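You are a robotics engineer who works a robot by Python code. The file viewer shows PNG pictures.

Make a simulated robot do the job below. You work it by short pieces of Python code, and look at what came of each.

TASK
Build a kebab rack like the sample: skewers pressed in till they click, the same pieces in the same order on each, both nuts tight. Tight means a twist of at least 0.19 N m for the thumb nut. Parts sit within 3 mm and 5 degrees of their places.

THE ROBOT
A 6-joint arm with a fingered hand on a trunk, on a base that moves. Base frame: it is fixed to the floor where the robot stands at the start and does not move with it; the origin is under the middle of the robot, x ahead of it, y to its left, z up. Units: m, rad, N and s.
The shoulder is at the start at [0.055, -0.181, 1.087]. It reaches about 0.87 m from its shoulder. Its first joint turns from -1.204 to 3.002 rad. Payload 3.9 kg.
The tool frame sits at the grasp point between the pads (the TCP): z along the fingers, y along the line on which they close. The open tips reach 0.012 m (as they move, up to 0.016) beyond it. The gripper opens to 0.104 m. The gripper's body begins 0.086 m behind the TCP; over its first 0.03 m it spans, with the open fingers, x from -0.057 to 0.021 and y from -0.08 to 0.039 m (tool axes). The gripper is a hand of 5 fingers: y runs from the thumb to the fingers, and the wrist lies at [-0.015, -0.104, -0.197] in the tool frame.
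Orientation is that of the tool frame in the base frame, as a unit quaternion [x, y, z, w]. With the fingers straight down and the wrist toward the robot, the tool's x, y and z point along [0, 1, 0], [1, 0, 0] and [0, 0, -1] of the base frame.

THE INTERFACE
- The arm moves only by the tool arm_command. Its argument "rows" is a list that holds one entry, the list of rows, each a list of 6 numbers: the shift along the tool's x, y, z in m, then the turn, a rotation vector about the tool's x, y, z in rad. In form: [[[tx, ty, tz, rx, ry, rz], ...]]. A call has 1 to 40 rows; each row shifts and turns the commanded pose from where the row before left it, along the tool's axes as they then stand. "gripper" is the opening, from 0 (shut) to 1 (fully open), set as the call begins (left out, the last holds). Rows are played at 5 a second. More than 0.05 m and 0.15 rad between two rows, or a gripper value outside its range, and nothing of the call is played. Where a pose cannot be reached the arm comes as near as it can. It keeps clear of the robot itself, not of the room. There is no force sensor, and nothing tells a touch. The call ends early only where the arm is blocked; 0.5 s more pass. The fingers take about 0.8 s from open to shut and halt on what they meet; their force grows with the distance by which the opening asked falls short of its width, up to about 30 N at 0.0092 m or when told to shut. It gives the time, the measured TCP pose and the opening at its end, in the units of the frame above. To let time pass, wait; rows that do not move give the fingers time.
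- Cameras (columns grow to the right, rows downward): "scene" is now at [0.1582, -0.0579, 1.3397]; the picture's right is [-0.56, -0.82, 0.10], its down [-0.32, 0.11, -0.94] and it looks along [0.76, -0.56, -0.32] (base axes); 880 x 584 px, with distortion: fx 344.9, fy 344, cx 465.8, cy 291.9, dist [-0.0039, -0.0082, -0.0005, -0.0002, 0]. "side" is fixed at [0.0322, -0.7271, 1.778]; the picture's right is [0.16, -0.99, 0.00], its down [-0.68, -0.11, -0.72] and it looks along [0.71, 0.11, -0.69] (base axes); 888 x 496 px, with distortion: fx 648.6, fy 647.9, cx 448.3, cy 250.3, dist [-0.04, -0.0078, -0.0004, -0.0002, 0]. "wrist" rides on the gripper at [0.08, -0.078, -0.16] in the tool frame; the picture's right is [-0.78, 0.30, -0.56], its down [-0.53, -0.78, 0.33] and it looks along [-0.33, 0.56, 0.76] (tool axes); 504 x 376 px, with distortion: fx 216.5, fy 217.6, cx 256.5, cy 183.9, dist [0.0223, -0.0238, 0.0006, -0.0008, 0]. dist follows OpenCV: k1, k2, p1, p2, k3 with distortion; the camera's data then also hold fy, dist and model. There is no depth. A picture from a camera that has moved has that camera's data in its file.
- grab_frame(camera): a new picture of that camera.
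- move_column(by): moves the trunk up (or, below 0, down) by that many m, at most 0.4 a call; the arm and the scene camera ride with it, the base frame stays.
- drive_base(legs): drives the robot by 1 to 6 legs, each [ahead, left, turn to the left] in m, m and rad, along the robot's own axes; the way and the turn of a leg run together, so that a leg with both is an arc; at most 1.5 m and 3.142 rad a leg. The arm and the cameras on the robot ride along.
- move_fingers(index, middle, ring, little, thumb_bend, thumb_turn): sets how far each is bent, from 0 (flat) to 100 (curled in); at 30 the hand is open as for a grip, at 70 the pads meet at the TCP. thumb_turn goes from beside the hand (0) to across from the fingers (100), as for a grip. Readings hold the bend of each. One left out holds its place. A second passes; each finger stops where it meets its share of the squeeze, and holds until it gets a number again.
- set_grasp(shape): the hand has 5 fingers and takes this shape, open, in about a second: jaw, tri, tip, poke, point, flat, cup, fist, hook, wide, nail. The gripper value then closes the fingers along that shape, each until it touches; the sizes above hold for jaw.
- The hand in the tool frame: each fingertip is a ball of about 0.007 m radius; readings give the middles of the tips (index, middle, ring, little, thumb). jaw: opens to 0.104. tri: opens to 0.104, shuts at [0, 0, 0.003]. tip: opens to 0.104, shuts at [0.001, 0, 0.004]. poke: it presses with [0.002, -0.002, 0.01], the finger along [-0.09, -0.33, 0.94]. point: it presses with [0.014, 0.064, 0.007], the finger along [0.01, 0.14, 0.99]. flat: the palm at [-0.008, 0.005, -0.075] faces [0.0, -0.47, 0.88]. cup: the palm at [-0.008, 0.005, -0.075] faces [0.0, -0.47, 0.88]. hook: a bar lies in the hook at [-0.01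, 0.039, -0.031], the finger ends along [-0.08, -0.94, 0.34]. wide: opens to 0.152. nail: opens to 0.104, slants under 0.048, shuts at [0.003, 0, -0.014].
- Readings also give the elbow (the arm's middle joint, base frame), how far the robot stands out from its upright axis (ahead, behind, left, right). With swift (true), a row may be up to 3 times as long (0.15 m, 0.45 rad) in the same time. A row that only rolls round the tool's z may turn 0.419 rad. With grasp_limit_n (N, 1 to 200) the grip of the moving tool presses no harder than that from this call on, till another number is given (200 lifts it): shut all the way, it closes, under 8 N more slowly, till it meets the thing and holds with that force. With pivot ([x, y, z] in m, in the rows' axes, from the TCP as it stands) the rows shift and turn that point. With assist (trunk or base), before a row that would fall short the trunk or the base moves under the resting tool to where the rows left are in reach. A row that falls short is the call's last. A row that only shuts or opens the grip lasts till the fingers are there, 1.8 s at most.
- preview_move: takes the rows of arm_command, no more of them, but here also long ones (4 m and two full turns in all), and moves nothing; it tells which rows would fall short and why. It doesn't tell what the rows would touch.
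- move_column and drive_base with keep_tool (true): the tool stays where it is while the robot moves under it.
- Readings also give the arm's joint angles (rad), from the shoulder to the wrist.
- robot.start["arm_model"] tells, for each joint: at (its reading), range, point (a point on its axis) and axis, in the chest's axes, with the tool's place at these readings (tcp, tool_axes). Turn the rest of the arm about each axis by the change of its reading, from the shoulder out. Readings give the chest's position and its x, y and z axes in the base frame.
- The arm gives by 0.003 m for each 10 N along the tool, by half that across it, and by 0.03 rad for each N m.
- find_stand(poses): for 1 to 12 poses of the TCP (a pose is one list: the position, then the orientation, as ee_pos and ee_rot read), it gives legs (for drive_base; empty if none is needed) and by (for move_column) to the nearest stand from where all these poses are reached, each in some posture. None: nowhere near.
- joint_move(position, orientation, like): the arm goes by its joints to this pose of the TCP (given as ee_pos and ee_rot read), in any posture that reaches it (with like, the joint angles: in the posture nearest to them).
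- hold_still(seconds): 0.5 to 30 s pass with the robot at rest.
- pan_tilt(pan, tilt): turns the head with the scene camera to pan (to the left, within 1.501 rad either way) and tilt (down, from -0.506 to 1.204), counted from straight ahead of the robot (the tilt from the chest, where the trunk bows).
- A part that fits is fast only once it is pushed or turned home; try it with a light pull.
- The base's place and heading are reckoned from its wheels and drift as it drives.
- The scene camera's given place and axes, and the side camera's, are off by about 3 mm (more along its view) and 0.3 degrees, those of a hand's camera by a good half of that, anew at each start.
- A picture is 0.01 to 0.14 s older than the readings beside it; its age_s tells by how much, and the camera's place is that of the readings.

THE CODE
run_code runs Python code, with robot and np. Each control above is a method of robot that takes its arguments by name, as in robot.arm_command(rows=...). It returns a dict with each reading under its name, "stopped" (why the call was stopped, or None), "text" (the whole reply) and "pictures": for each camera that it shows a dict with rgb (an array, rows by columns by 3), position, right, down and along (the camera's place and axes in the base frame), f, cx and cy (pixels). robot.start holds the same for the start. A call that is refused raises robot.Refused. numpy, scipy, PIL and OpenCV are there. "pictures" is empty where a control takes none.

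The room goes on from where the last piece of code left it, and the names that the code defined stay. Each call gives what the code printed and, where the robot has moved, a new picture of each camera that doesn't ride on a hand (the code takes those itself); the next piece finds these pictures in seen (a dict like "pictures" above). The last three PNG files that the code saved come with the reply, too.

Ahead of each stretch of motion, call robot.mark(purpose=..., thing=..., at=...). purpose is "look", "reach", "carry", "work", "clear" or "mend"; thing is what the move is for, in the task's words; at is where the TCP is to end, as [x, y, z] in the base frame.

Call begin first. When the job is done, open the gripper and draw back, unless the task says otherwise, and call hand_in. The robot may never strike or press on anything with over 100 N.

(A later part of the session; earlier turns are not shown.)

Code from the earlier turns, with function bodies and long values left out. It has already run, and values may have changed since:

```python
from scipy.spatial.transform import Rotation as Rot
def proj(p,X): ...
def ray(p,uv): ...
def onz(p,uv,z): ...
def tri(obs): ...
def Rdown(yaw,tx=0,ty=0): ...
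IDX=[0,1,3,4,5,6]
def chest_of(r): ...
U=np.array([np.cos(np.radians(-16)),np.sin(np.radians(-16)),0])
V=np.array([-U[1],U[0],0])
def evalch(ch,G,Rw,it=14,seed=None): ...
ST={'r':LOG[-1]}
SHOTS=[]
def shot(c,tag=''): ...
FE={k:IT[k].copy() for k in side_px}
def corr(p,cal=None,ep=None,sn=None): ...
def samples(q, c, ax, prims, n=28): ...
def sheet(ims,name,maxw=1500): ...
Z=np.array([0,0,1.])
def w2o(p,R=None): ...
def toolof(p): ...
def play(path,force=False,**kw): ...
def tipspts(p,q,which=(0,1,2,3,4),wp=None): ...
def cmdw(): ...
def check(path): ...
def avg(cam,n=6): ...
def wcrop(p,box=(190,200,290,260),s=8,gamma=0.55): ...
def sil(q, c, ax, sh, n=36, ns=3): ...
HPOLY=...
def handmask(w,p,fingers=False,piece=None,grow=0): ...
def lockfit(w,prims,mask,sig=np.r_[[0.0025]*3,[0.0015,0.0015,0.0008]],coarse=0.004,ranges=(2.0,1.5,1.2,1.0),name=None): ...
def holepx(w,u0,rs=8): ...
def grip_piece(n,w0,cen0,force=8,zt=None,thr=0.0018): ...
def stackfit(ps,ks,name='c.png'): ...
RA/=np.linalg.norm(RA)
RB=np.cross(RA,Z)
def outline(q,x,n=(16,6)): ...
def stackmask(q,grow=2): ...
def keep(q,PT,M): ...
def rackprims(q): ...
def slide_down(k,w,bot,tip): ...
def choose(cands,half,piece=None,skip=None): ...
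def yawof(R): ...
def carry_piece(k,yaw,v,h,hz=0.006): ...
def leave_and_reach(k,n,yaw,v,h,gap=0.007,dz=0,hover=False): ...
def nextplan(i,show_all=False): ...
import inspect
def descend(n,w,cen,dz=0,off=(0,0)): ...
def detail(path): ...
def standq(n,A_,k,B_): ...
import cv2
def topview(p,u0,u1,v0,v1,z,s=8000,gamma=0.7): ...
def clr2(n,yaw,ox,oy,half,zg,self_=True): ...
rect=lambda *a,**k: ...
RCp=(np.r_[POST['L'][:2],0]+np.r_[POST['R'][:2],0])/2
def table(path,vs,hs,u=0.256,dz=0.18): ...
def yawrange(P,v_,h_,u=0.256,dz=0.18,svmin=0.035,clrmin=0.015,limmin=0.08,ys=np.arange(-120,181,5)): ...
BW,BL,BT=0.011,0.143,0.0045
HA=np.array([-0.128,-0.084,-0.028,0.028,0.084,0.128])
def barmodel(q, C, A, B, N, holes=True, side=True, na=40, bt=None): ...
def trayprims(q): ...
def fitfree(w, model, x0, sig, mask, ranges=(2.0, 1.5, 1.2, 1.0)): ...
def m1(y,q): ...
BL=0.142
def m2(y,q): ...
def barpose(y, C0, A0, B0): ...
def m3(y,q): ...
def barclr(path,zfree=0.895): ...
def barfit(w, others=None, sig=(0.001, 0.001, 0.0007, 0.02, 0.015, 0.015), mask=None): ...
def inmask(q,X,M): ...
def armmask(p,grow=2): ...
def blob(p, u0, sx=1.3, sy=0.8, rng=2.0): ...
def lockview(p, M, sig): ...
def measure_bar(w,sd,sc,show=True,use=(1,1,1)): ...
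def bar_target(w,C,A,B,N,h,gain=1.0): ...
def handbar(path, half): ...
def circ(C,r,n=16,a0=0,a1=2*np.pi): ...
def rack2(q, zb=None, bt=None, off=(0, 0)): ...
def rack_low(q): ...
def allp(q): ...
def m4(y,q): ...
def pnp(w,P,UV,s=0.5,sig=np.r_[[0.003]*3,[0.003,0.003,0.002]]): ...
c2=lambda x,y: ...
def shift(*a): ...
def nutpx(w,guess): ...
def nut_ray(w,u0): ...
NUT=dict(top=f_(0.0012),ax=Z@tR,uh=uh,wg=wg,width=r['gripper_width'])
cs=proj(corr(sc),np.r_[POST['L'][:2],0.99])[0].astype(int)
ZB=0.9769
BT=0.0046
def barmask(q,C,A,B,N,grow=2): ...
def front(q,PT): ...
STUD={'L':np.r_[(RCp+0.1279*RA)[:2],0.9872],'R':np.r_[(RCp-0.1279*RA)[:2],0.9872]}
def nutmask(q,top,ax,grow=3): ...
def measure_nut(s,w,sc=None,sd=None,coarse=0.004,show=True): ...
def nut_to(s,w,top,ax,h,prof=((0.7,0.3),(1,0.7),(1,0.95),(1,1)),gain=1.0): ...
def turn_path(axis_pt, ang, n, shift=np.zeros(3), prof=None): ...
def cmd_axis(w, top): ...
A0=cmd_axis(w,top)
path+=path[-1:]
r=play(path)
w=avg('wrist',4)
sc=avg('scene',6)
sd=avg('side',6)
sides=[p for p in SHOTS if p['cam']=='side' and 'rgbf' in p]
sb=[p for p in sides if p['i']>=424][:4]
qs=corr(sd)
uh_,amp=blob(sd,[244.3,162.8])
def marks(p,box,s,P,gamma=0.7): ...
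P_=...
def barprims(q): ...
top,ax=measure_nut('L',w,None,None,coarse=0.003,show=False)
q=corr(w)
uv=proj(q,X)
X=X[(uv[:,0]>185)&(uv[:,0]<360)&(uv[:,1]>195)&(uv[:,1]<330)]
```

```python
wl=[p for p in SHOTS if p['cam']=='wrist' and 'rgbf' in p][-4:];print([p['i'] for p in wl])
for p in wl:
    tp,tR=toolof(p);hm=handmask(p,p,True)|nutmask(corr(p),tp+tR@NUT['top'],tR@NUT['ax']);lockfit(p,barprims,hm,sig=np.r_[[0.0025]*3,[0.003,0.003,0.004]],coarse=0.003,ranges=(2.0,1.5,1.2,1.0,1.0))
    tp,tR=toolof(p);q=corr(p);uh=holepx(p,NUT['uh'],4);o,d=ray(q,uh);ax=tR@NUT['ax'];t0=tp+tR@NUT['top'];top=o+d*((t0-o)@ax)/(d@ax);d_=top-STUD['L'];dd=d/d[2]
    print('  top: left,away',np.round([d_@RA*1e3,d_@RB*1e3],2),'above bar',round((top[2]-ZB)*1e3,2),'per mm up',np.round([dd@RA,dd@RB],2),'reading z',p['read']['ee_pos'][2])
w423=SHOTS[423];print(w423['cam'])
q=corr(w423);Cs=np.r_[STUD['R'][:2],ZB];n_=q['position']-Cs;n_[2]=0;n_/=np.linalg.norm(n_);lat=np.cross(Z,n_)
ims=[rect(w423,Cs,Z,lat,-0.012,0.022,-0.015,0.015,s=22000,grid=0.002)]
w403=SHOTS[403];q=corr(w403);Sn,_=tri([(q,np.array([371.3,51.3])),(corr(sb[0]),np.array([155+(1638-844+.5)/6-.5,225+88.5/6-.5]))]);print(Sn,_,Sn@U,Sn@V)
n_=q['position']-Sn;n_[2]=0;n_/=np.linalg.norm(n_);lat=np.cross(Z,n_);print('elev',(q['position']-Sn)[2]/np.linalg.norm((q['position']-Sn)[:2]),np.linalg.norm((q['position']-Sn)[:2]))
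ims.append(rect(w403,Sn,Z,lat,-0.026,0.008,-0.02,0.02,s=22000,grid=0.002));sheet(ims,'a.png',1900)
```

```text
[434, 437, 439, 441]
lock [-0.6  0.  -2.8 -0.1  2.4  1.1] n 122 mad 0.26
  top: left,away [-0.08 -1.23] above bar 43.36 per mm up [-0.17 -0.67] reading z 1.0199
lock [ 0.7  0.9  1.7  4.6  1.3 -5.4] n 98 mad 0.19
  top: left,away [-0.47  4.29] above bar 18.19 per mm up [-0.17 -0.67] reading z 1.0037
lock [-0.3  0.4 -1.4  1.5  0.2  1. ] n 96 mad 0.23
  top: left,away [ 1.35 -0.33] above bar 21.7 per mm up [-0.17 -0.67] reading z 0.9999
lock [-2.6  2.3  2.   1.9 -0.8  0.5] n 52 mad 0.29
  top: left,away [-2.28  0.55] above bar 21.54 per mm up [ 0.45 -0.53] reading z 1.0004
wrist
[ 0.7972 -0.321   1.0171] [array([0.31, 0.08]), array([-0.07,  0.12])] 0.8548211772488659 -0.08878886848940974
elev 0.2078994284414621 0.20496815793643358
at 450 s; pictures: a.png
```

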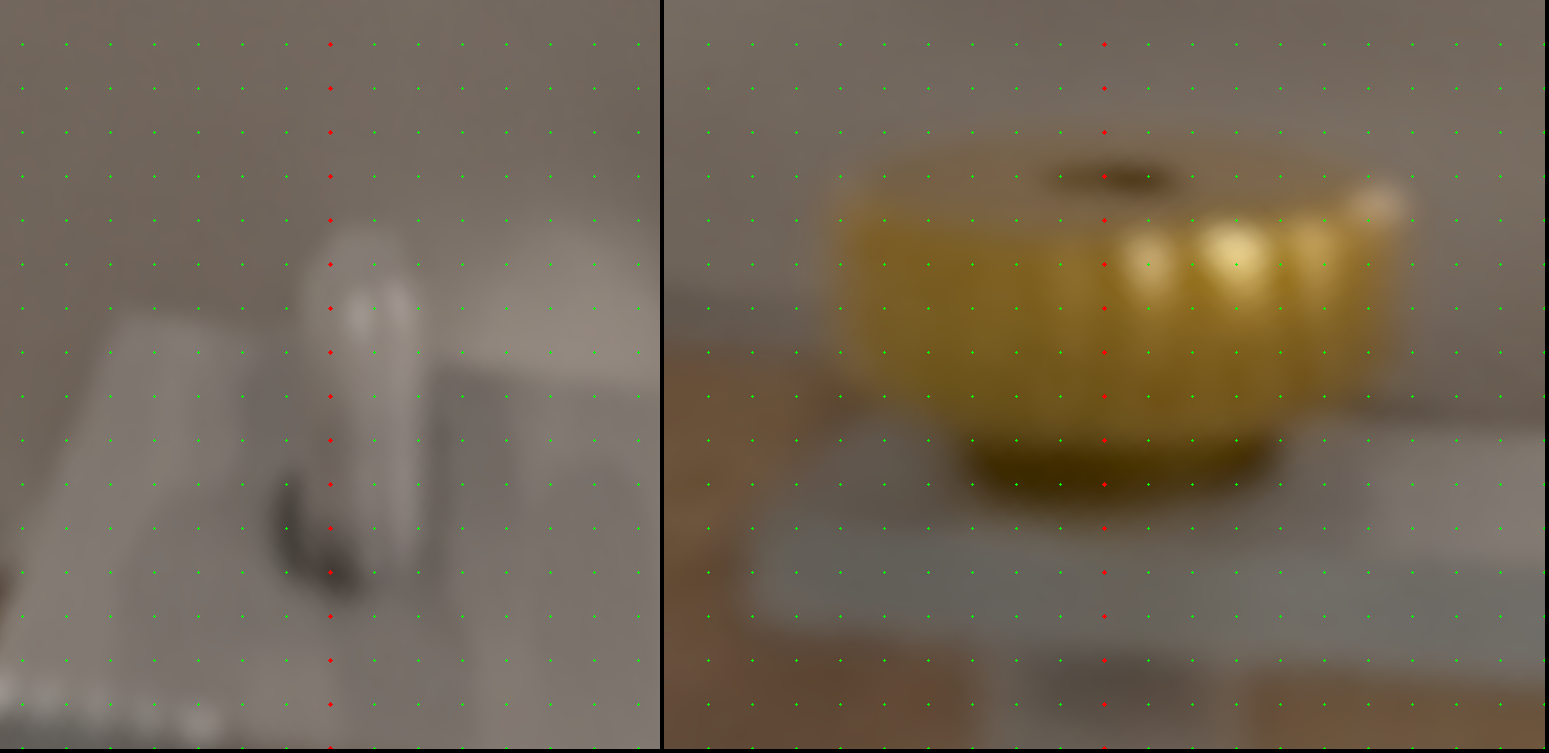

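```python
NH=0.013;NSH=[0.0128,0.0045,0.0008,0.0008]
def nutpts(q,top,ax=Z): return np.vstack([sil(q,top-0.0045*ax,ax,NSH,n=24,ns=2)[0],circ(top,0.003,8)[0]])
qs=corr(sd);tp,tR=toolof(w)
topw=tp+tR@NUT['top'];topc=np.r_[STUD['L'][:2],topw[2]];offs=np.array([0.3,0.6])
def marks2(p,box,s,P,off=(0,0),gamma=0.7):
    im=np.ascontiguousarray(wcrop(p,box,s,gamma));uv=proj(corr(p),np.array(P))+off
    for u_ in uv: cv2.circle(im,(int(round((u_[0]-box[0]+0.5)*s)),int(round((u_[1]-box[1]+0.5)*s))),1,(0,255,0),-1)
    return im
box=(228,146,272,184);Xb=barmodel(qs,np.r_[RCp[:2],ZB],-RA,RB,Z,side=True,na=90)[0]
sd2=avg('side',16)
sheet([marks2(sd2,box,20,np.vstack([nutpts(qs,topw),tipspts(w,qs,(0,1,4)),Xb])),marks2(sd2,box,20,np.vstack([nutpts(qs,topc)]),offs)],'a.png',1900)
# the sample's far nut in the same camera, for the look of a centred nut
sheet([marks2(sd2,(270,225,306,258),22,nutpts(qs,Sn)),marks2(sd2,(480,272,516,305),22,nutpts(qs,FE['nutB']))],'b.png',1900)
```

```text
at 450 s; pictures: a.png, b.png
```

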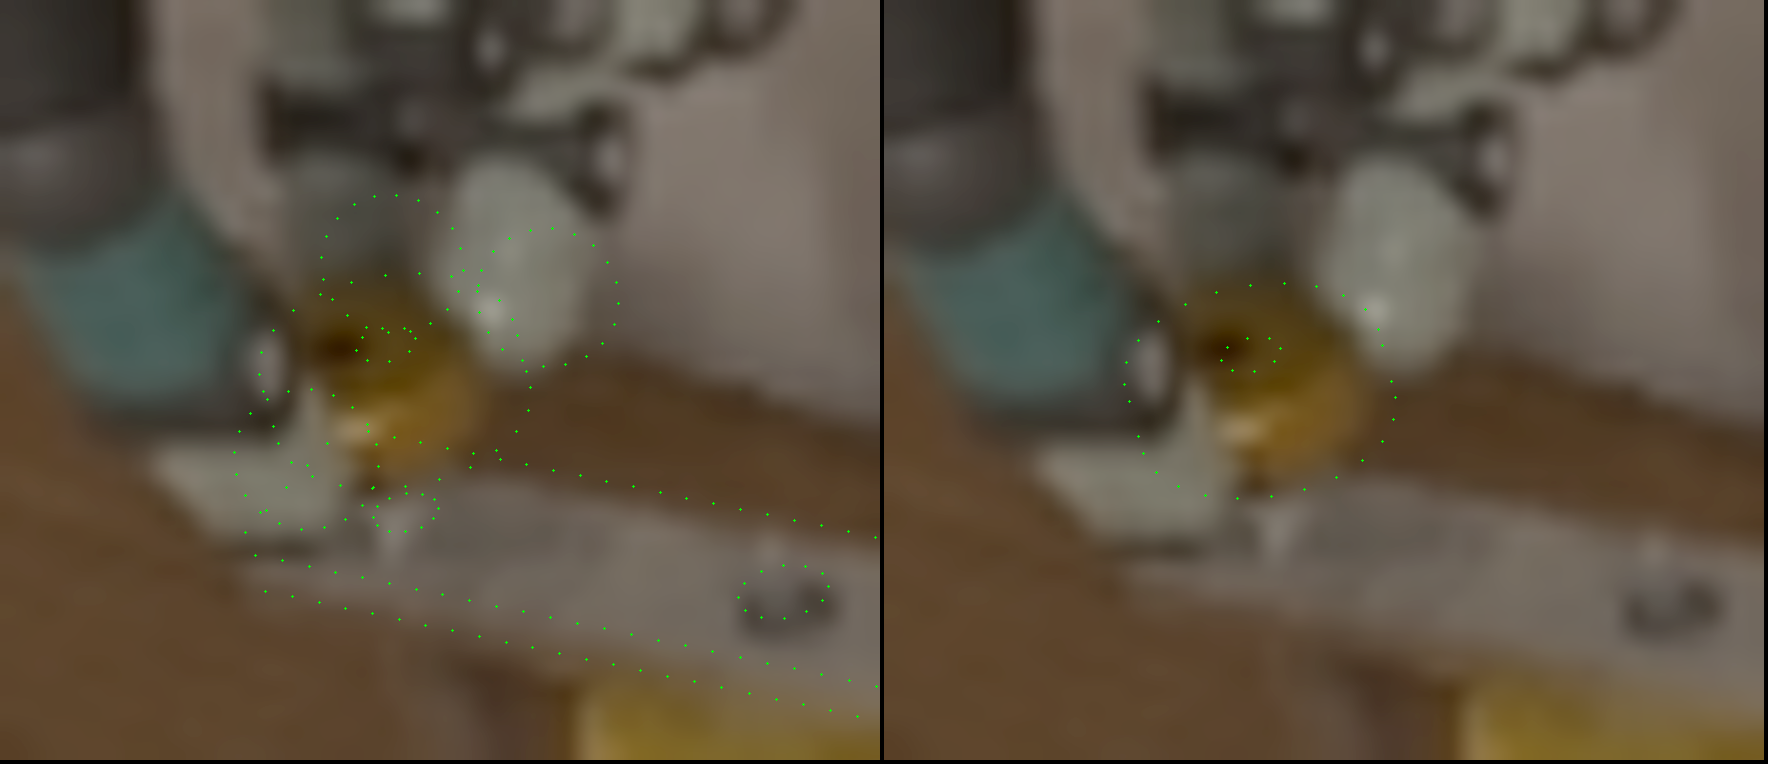

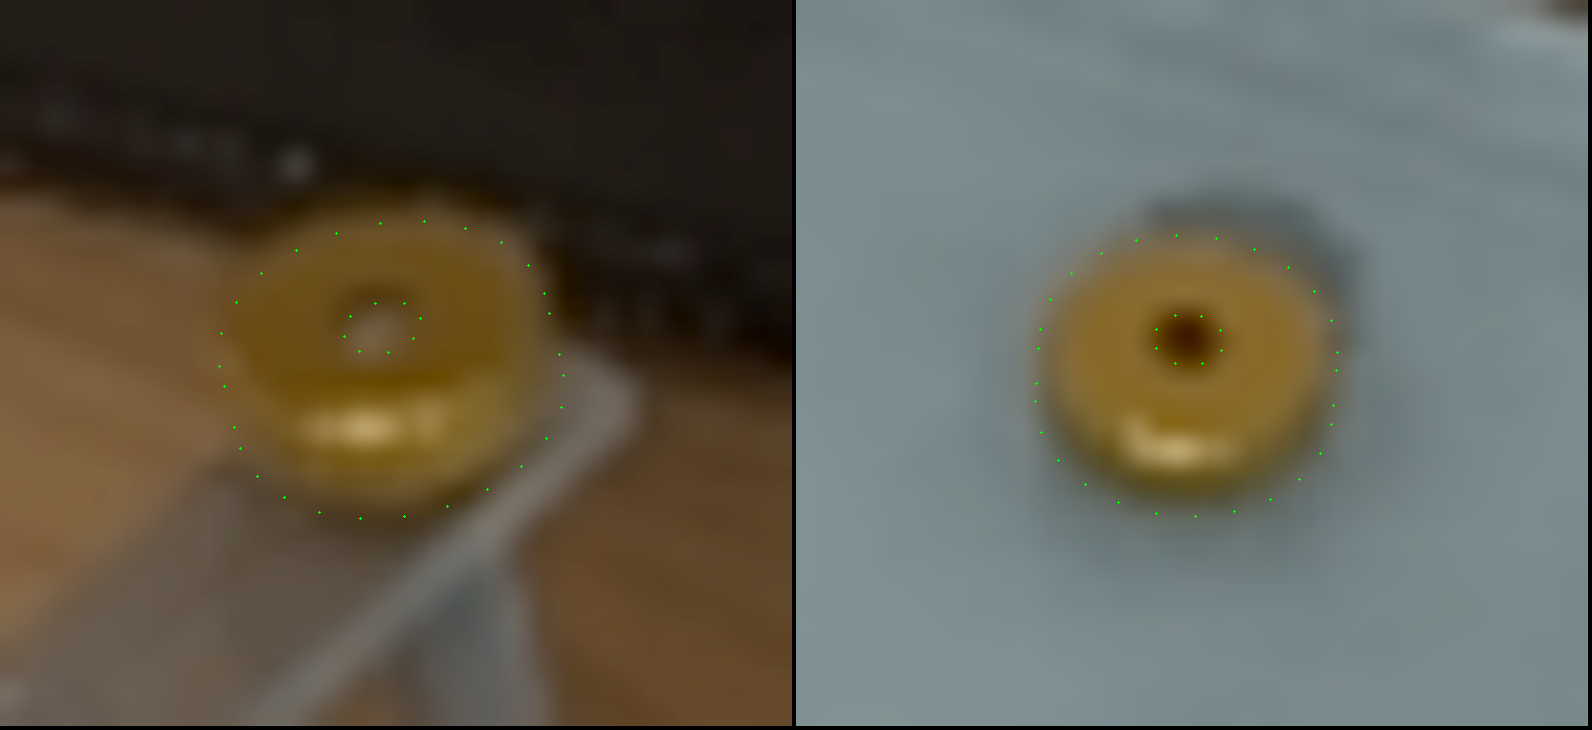

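```python
def barprims(q):
    C=np.r_[RCp[:2],ZB];rel=q['position']-C;a=np.linspace(-BL+0.003,BL-0.003,110)[:,None];b=np.linspace(-0.009,0.009,10)[:,None];A_=[]
    for sg in(1,-1):
        e=sg*(rel@RB)-BW;vis=e/rel[2]*BT>0.0004
        if not vis or e/rel[2]*BT>0.0015: A_.append((C+a*RA+sg*BW*RB,np.tile(RA,(110,1))) if not vis else (C+a[::2]*RA+sg*BW*RB,np.tile(RA,(55,1))))
        if vis: A_.append((C+a*RA+sg*BW*RB-BT*Z,np.tile(RA,(110,1))))
        A_.append((C+sg*BL*RA+b*RB-(BT*Z if sg*(rel@RA)>BL else 0),np.tile(RB,(10,1))))
    for a_ in HA[1:5]: A_.append(circ(C+a_*RA,0.0045,10))
    M=stackmask(q,3)|barmask(q,C,-RA,RB,Z,3)
    for p in 'LR': A_.append(keep(q,front(q,samples(q,np.r_[STUD[p][:2],0],Z,[('s',0.895,0.967,0.006,10)])),M))
    return front(q,(np.vstack([a_[0] for a_ in A_]),np.vstack([a_[1] for a_ in A_])))
for s_ in 'LR': STUD[s_][2]=ZB+0.0123
exec(inspect.getsource(measure_nut).replace('0.012*ax','NH*ax').replace('0.004*ax','0.0045*ax'),globals());exec(inspect.getsource(nut_to).replace('0.012*ax','NH*ax'),globals())
top,ax=measure_nut('L',w,None,None,coarse=0.003,show=False)
cp,cR=cmdw();A0=cp+cR@NUT['top'];path=turn_path(A0,np.radians(-68-yawof(cR)),9,shift=Z*0.0003);path+=path[-1:];print(check(path))
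r=play(path);print(r['fingertips'],r["joints allow a turn about the tool's z of"])
w=avg('wrist',4);sc=avg('scene',6);sd=avg('side',10);top,ax=measure_nut('L',w,sc,sd,coarse=0.003);qs=corr(sd)
sheet([wcrop(w,(200,180,300,280),8,0.6),marks2(sd,box,20,nutpts(qs,np.r_[STUD['L'][:2],top[2]]),(0,0.7))],'b.png',1900)
```

```text
lock [-1.8  1.3  2.1  0.4  0.5  0. ] n 48 mad 0.24
nut bottom - stud top: left,away,up [-1.03 -0.9  -4.21] axis [-0.007 -0.003  1.   ] hole px moved [-0.24 -0.26]
{'err': 0.0, 'sv': 0.046, 'clr': 0.042, 'lim': 0.44, 'dq': 0.14}
t=452.5 rows=10 {'err': 0.0, 'sv': 0.046, 'clr': 0.042, 'lim': 0.44, 'dq': 0.14} world [ 1.0188 -0.153   1.    ] err mm [-0.8  1.4  2.4] mrad [ 2. -7.  4.] w 0.0183
[[0.0093, 0.016, 0.004], [-0.0088, 0.0148, 0.0042], [-0.0249, -0.0037, -0.0659], [-0.0372, -0.007, -0.0715], [0.0017, -0.0174, 0.0029]] [0.175, -2.269]
lock [-0.9  0.  -1.3 -0.8  2.2  0. ] n 39 mad 0.18
nut bottom - stud top: left,away,up [-0.61 -3.26 -2.59] axis [-0.008  0.001  1.   ] hole px moved [-0.06 -0.52]
lock [-2.4 -0.1  1.8  0.7 -0.7  0. ] n 288 mad 0.21
scene left,up [0.1 1.6] sd [0.8 0.5]
side left,up [-1.5 -0.3] sd [0.5 0.3]
at 453 s; pictures: scene, side, a.png, b.png
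```

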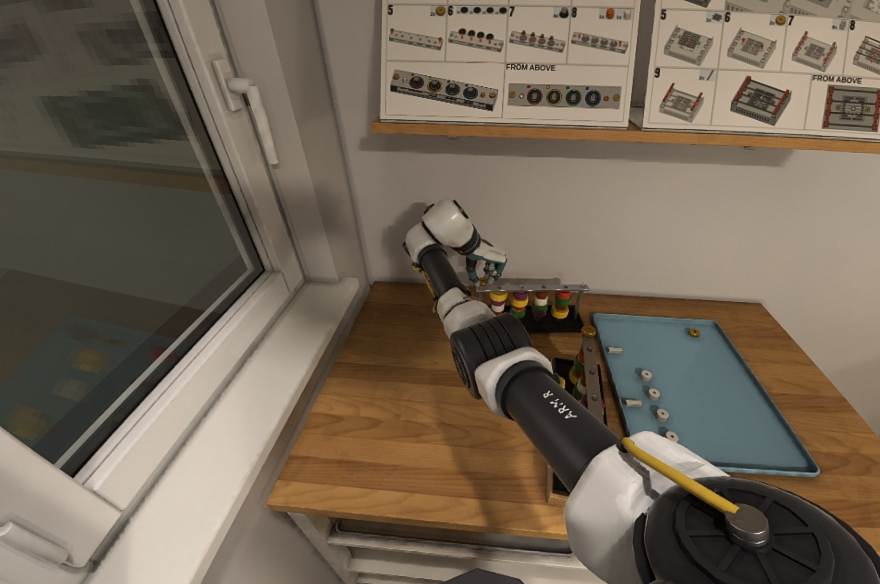

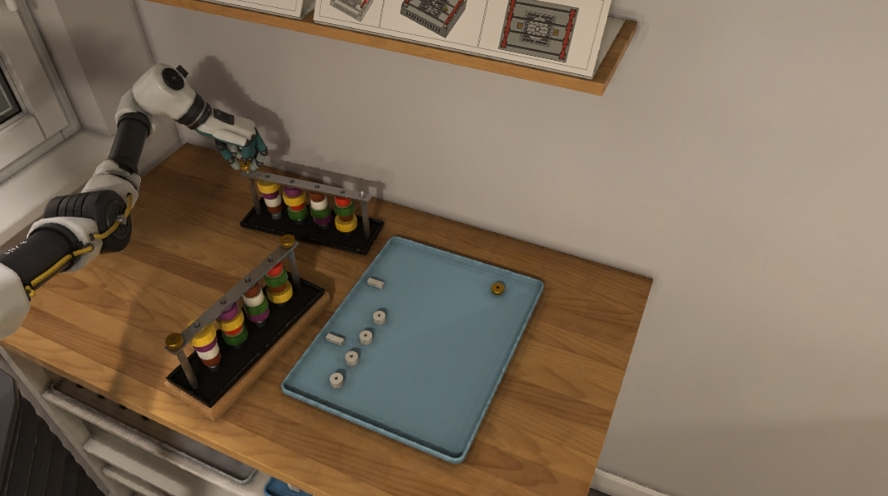

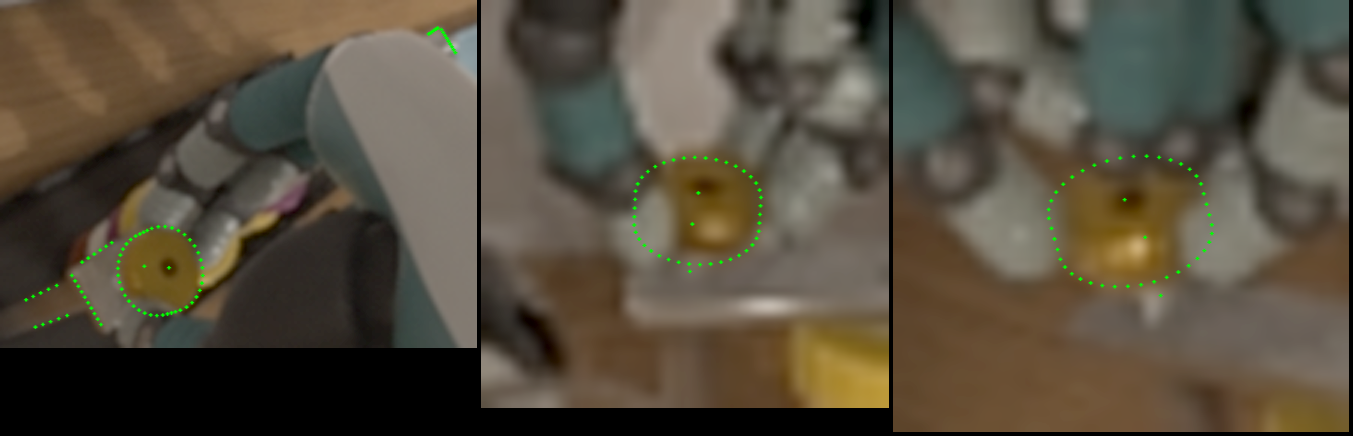

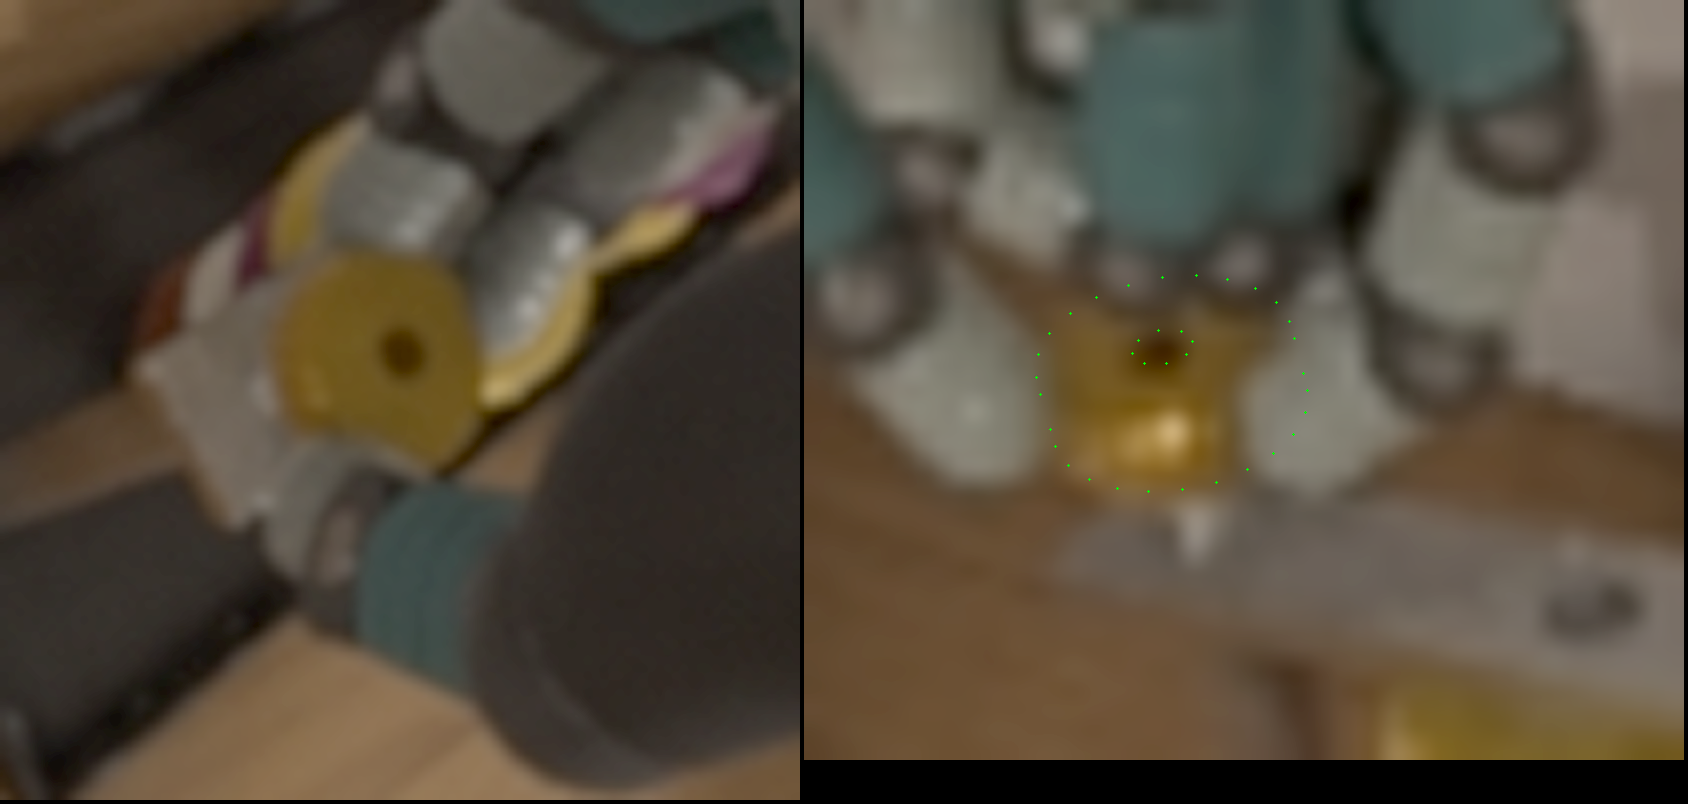

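```python
def nut_px(sd,s,h=0.0215,off=(0,0.7)):
    u0=proj(corr(sd),np.r_[STUD[s][:2],ZB+h])[0]+off;u_,amp=blob(sd,u0);return u_
u1=nut_px(sd,'L');sd_a=sd;w_a=w
cp,cR=cmdw();robot.mark(purpose='work',thing='thumb nut',at=[float(a_) for a_ in w2o(cp+[0,0,0.005])])
r=play([w2o(cp+[0,0,z_],cR) for z_ in(0.0025,0.005,0.005)]);print(r['fingertips'])
sd=avg('side',10);w=avg('wrist',4);u2=nut_px(sd,'L');print(u1,u2,'rise mm',(u1[1]-u2[1])/0.3954,'hand',shift(sd_a,sd,(240,140,266,156)),'wrist hole',holepx(w,NUT['uh'],4)-holepx(w_a,NUT['uh'],4))
sheet([wcrop(sd_a,box,20,0.7),wcrop(sd,box,20,0.7)],'b.png',1900)
```

```text
t=453.3 rows=3 {'err': 0.0, 'sv': 0.047, 'clr': 0.085, 'lim': 0.43, 'dq': 0.05} world [ 1.0187 -0.1535  1.0004] err mm [-0.9  0.9 -2.2] mrad [3. 2. 4.] w 0.018
[[0.0093, 0.0169, 0.0037], [-0.0088, 0.0148, 0.0042], [-0.0249, -0.0037, -0.0659], [-0.0372, -0.007, -0.0715], [0.0017, -0.0174, 0.0029]]
[245.332  163.5954] [245.8419 163.4185] rise mm 0.44727201247248605 hand [-0.25, -0.86, 0.95] wrist hole [-0.7011 -0.1606]
at 453 s; pictures: scene, side, b.png
```

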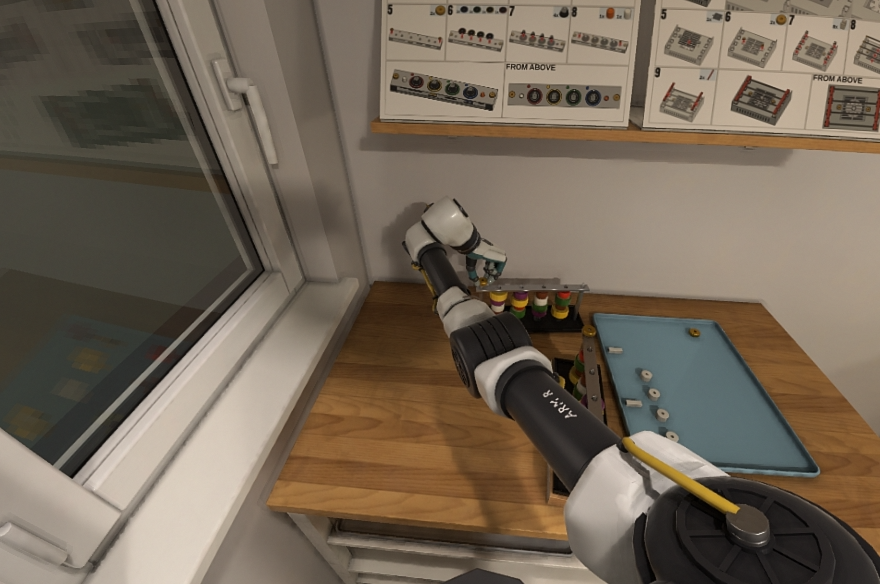

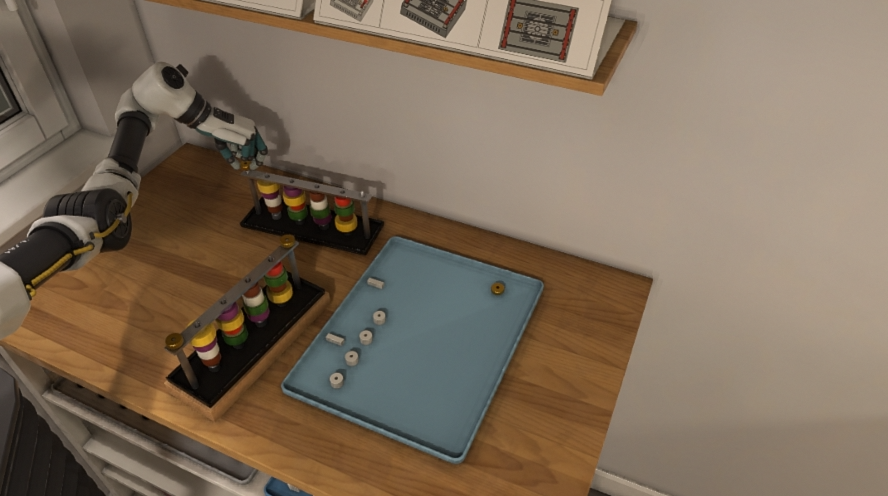

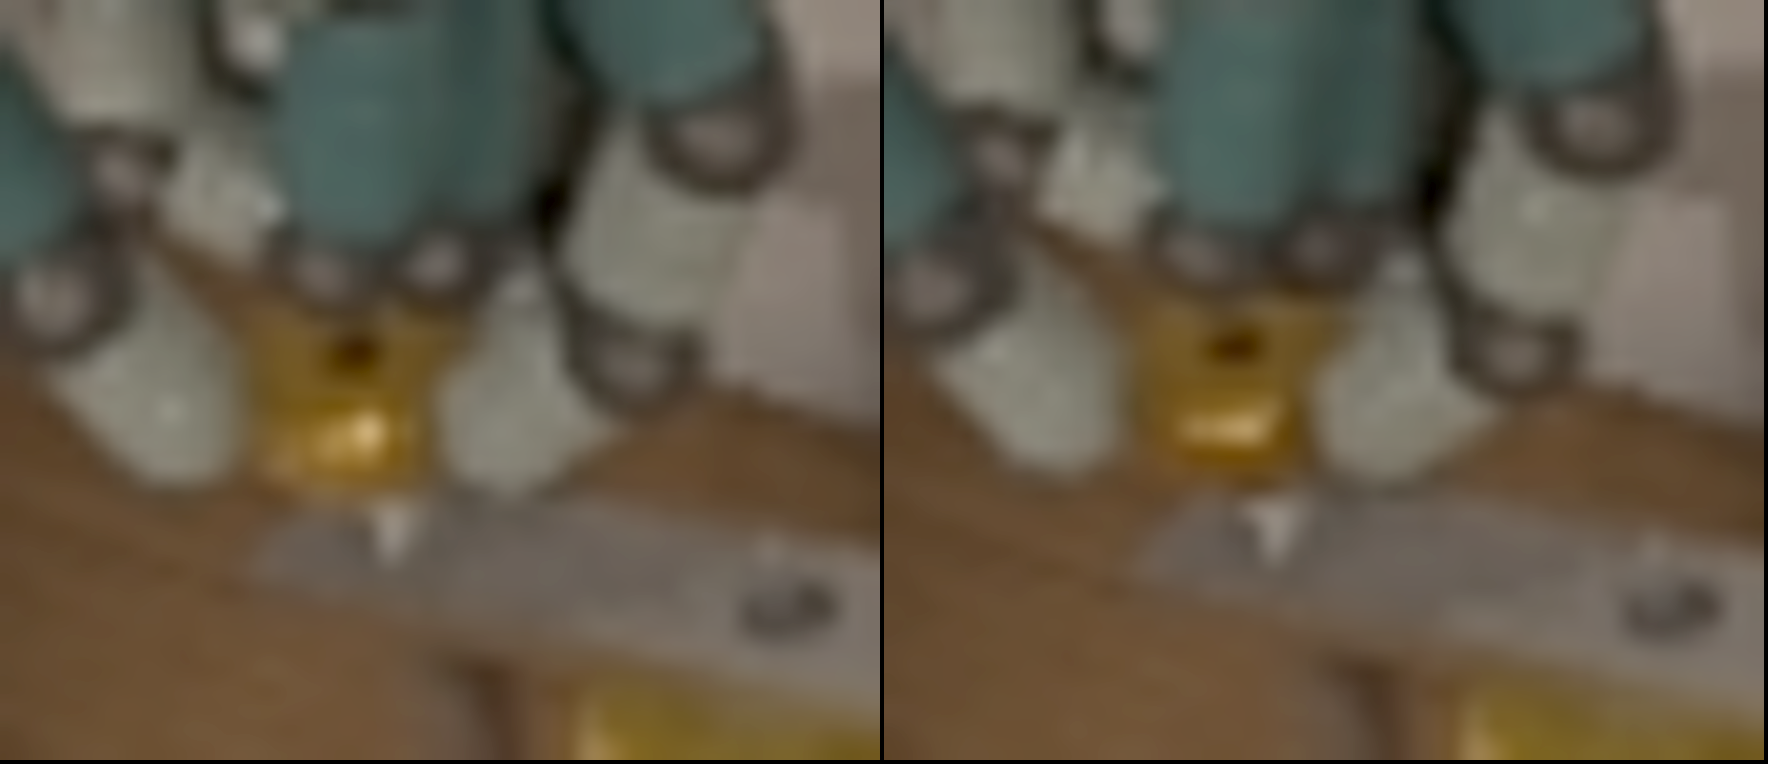

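```python
AX={'L':np.array([1.0205,-0.1523,0])};YHI,YLO={'L':52},{'L':-70}
def yaw_steps(P,y0,y1,n):
    # angles at which the joints move about evenly, with soft ends
    ys=np.linspace(y0,y1,25);ch=chest_of(ST['r']);pp=[w2o(P,Rdown(y_)) for y_ in ys]
    Q=evalch(ch,np.array([a for a,b in pp]),np.array([b for a,b in pp]),25,np.array(ST['r']['joint angles'])[IDX])[0]
    s=np.r_[0,np.cumsum(np.maximum(np.abs(np.diff(Q,axis=0)).max(1),0.9*np.radians(abs(ys[1]-ys[0]))))];wg_=np.ones(n);wg_[0]=0.65;wg_[-1]=0.55
    out=np.interp(np.cumsum(wg_)/wg_.sum()*s[-1],s,ys);assert np.abs(np.diff(np.r_[y0,out])).max()<23.9,out
    return out
def back(s,z,g=0.42,n=6,y1=None):
    cp,cR=cmdw();P=np.r_[AX[s][:2],z];y0=yawof(cR);y1=YHI[s] if y1 is None else y1
    path=[w2o(P,Rdown(y0))]+[w2o(P,Rdown(y_)) for y_ in yaw_steps(P,y0,y1,n)]
    robot.mark(purpose='work',thing='thumb nut',at=[float(a_) for a_ in path[-1][0]]);return play(path,gripper=g)
def stroke(s,force=12,n=8,y1=None,wait=2):
    cp,cR=cmdw();y0=yawof(cR);y1=YLO[s] if y1 is None else y1
    path=[w2o(cp,cR)]*wait+[w2o(cp,Rdown(y_)) for y_ in yaw_steps(cp,y0,y1,n)]
    return play(path,gripper=0,grasp_limit_n=force)
r=back('L',0.9982,n=7);print(r['fingertips'],r['stopped'])
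w=avg('wrist',3);sd=avg('side',10);sc=avg('scene',6)
sheet([wcrop(w,(200,170,310,290),6,0.6),wcrop(sd,box,14,0.7),wcrop(sc,(cs[0]-22,cs[1]-25,cs[0]+25,cs[1]+14),12,0.7)],'b.png',1900)
f_,uh=nut_ray(w,NUT['uh']);print(uh,[(f_(z_)*1e3).round(1) for z_ in(-0.002,-0.001,0,0.001)])
```

```text
t=455.4 rows=8 {'err': 0.0, 'sv': 0.04, 'clr': 0.035, 'lim': 0.44, 'dq': 0.36} world [ 1.0191 -0.15    0.9971] err mm [-1.4  2.3 -1.1] mrad [ 6. -2.  2.] w 0.0424
[[0.0096, 0.0291, 0.0039], [-0.0089, 0.0289, 0.0041], [-0.0247, -0.0065, -0.0556], [-0.036, -0.0082, -0.0626], [0.0004, -0.0303, 0.002]] None
[243.8198 224.6265] [array([ 8.3, -4.8, -2. ]), array([ 7.8, -4.3, -1. ]), array([ 7.4, -3.8,  0. ]), array([ 6.9, -3.4,  1. ])]
at 455 s; pictures: scene, side, b.png
```

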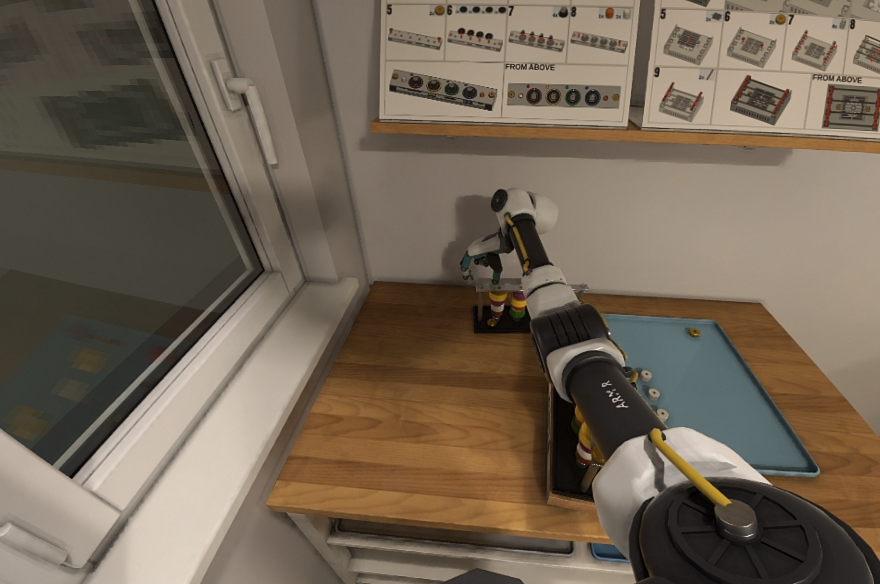

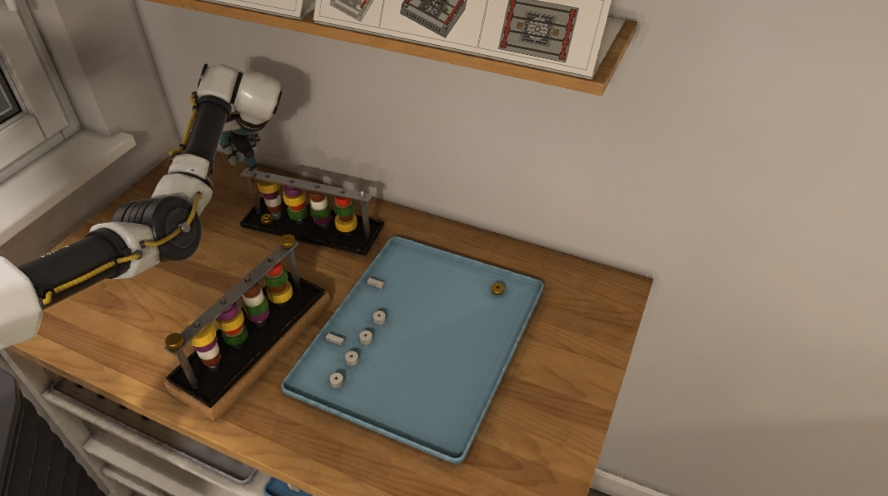

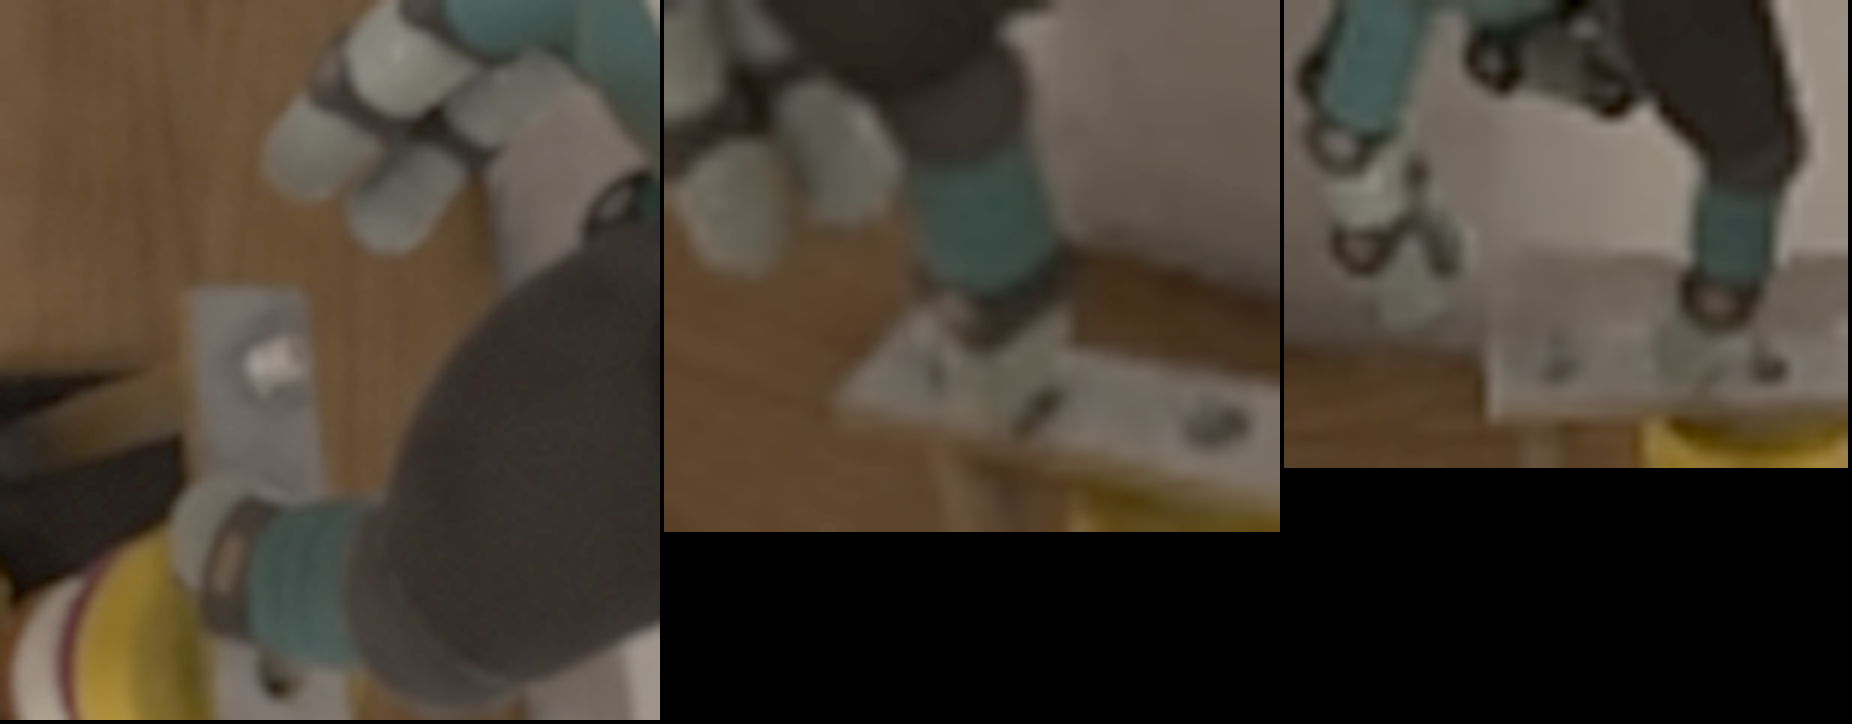

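```python
sd=avg('side',12);sc=avg('scene',10);w=avg('wrist',8)
print(proj(corr(w),onz(corr(sd),np.array([266.,218.]),0.875)))
sheet([wcrop(sd,(238,195,298,240),15,0.55),wcrop(sc,(468,295,528,340),15,0.55)],'a.png',1900);sheet([wcrop(w,(110,200,260,350),6,0.5)],'b.png',1900)
```

```text
[[187.5637 271.2299]]
at 455 s; pictures: a.png, b.png
```

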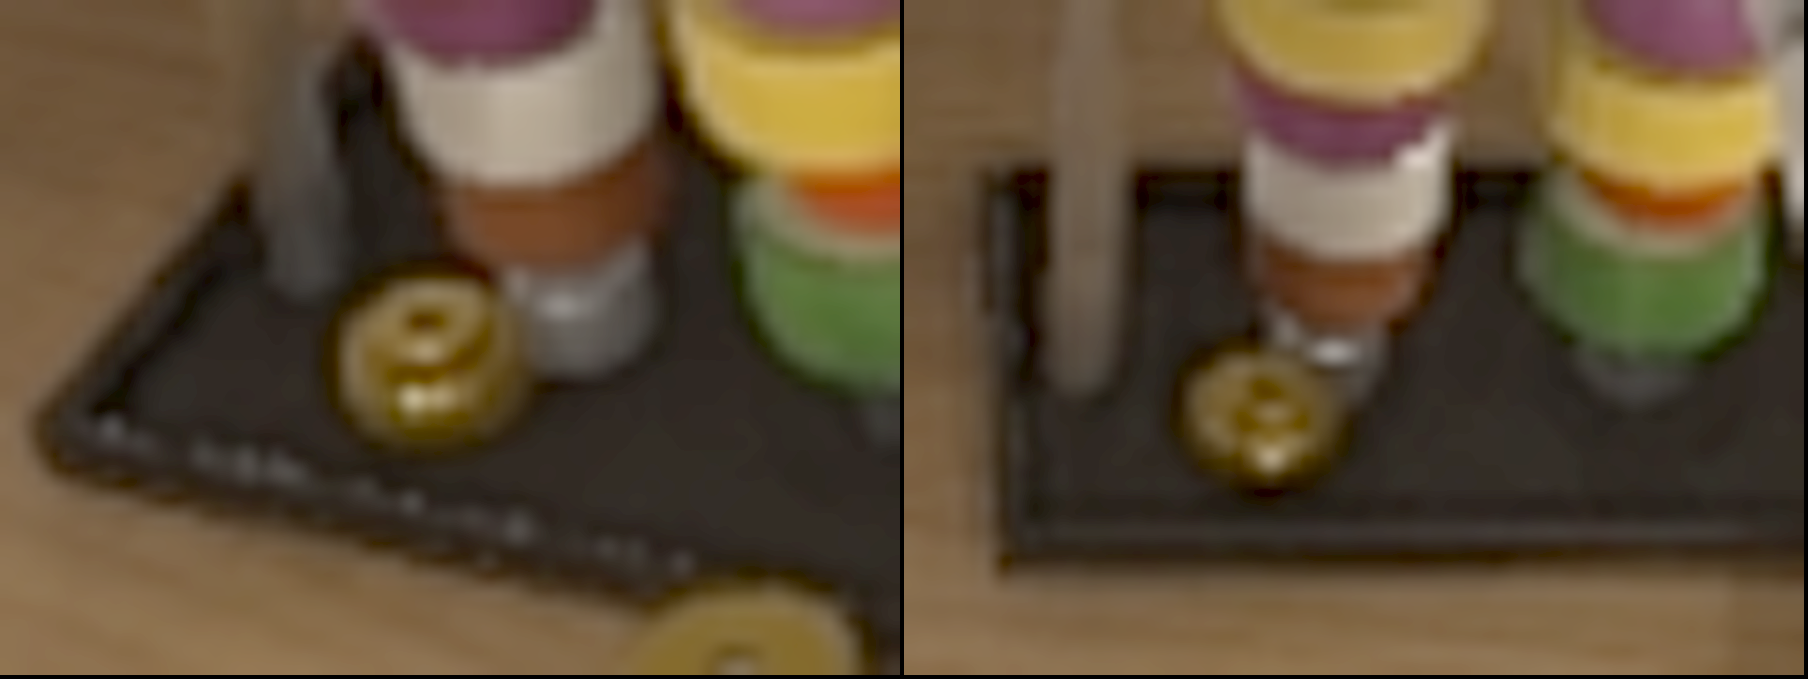

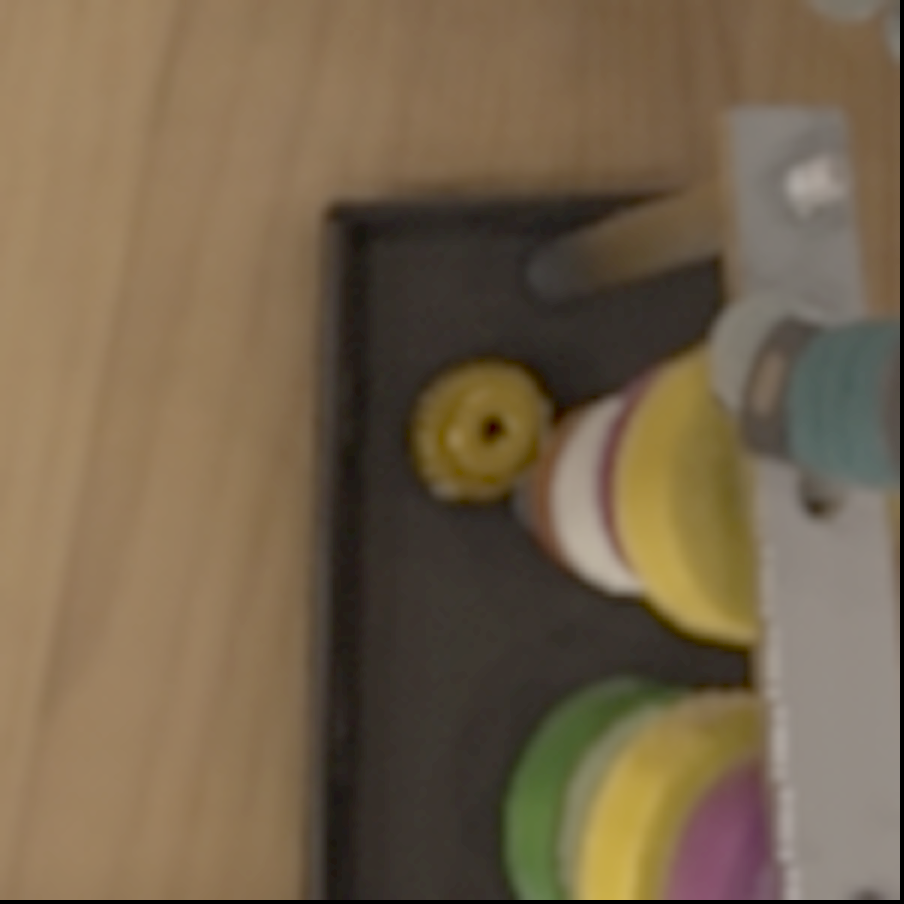

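```python
am=robot.start['arm_model'];print(am)
uw=holepx(w,[110+492.5/6-.5,200+428.5/6-.5],3);us_,_=blob(sd,[238+425.5/15-.5,195+320.5/15-.5]);uc_,_=blob(sc,[468+(1265-904)/15-.5,295+388/15-.5]);print(uw,us_,uc_)
w.setdefault('_c',{});lockfit(w,barprims,handmask(w,w,True),coarse=0.004)
ND,res_=tri([(corr(w),uw),(corr(sd),us_),(corr(sc),uc_)]);print(ND,res_,'a,b',(ND-RCp)@RA,(ND-RCp)@RB,'u,v',ND@U,ND@V)
```

```text
{'at': [0.67597, 2.02912, 0.0, 1.99247, -1.20567, 1.25716, -2.74593], 'range': [[-1.15192, 2.96706], [-0.40143, 2.56563], [0.0, 0.0], [0.03491, 2.51327], [-2.86234, 2.86234], [-2.00713, 2.00713], [-3.00197, 3.00197]], 'point': [[0.0389, -0.1076, 0.0013], [0.0389, -0.1773, 0.0016], [0.0113, -0.2662, 0.0362], [-0.0297, -0.4736, 0.1355], [0.0522, -0.4623, 0.1943], [0.2061, -0.3295, 0.2649], [0.2463, -0.3298, 0.2274]], 'axis': [[-0.0006, -1.0, 0.0036], [-0.7796, -0.0018, -0.6263], [0.0, 0.0, 0.0], [-0.5613, 0.4454, 0.6975], [0.825, 0.368, 0.4289], [-0.2618, 0.9214, -0.2871], [0.731, -0.0049, -0.6824]], 'slides': [False, False, False, False, False, False, False], 'tcp': [0.3431, -0.3157, 0.0887], 'tool_axes': [[0.0012, 1.0, -0.0058], [0.9849, -0.0002, 0.1731], [0.1731, -0.006, -0.9849]]}
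[191.3857 271.1498] [265.8807 216.109 ] [491.7909 320.5434]
lock [ 0.6 -1.3 -2.3 -0.1  1.4  0.3] n 102 mad 0.2
[ 1.0001 -0.1793  0.8781] [array([-0.63,  0.35]), array([ 0.29, -0.14]), array([-0.29, -0.09])] a,b 0.096953794024156 -0.017906934084479978 u,v 1.0107614674221825 0.10330649903767182
at 455 s; pictures: none, as the robot has not moved
```

```python
import inspect
from PIL import Image
sc=shot('scene');sd=shot('side');w=shot('wrist')
Image.fromarray(sc['rgb']).resize((1760,1168),Image.LANCZOS).save('sc.png')
Image.fromarray(sd['rgb']).resize((1776,992),Image.LANCZOS).save('sd.png')
Image.fromarray(w['rgb']).resize((1512,1128),Image.LANCZOS).save('w.png')
print(ST['r'].keys());print(ST['r']['text'])
print(robot.start['arm_model'])
```

```text
dict_keys(['stopped', 'text', 'time_s', 'ee_pos', 'ee_rot', 'gripper_width', 'shape', 'bend', 'fingertips', 'joint angles', 'elbow', "joints allow a turn about the tool's z of", 'trunk travel left (down, up)', 'robot x, y, heading', 'stands out', 'chest position', 'chest axes', 'head pan, tilt', 'pictures'])
time_s: 455.4
ee_pos: [1.0177, -0.1493, 0.9971]
ee_rot: [0.324, 0.946, 0.003, 0.0]
gripper_width: 0.0424
shape: tri
bend: [53.0, 53.0, 95.0, 96.0, 54.0, 100.0]
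fingertips: [[0.0096, 0.0291, 0.0039], [-0.0089, 0.0289, 0.0041], [-0.0247, -0.0065, -0.0556], [-0.036, -0.0082, -0.0626], [0.0004, -0.0303, 0.002]]
joint angles: [1.0, 0.572, 0.0, 0.878, 0.806, -1.477, -0.806]
elbow: [0.6532, -0.1902, 1.1488]
joints allow a turn about the tool's z of: [2.269, -0.175]
trunk travel left (down, up): [-0.38, 0.077]
robot x, y, heading: [0.2694, 0.0349, 0.42]
stands out: [0.674, 0.325, 0.284, 0.589]
chest position: [0.2494, 0.0212, 1.2776]
chest axes: [[0.9138, 0.4057, -0.0185], [-0.4057, 0.914, 0.0036], [0.0184, 0.0042, 0.9998]]
head pan, tilt: [-0.606, 0.649]
{'at': [0.67597, 2.02912, 0.0, 1.99247, -1.20567, 1.25716, -2.74593], 'range': [[-1.15192, 2.96706], [-0.40143, 2.56563], [0.0, 0.0], [0.03491, 2.51327], [-2.86234, 2.86234], [-2.00713, 2.00713], [-3.00197, 3.00197]], 'point': [[0.0389, -0.1076, 0.0013], [0.0389, -0.1773, 0.0016], [0.0113, -0.2662, 0.0362], [-0.0297, -0.4736, 0.1355], [0.0522, -0.4623, 0.1943], [0.2061, -0.3295, 0.2649], [0.2463, -0.3298, 0.2274]], 'axis': [[-0.0006, -1.0, 0.0036], [-0.7796, -0.0018, -0.6263], [0.0, 0.0, 0.0], [-0.5613, 0.4454, 0.6975], [0.825, 0.368, 0.4289], [-0.2618, 0.9214, -0.2871], [0.731, -0.0049, -0.6824]], 'slides': [False, False, False, False, False, False, False], 'tcp': [0.3431, -0.3157, 0.0887], 'tool_axes': [[0.0012, 1.0, -0.0058], [0.9849, -0.0002, 0.1731], [0.1731, -0.006, -0.9849]]}
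at 455 s; pictures: sc.png, sd.png, w.png
```

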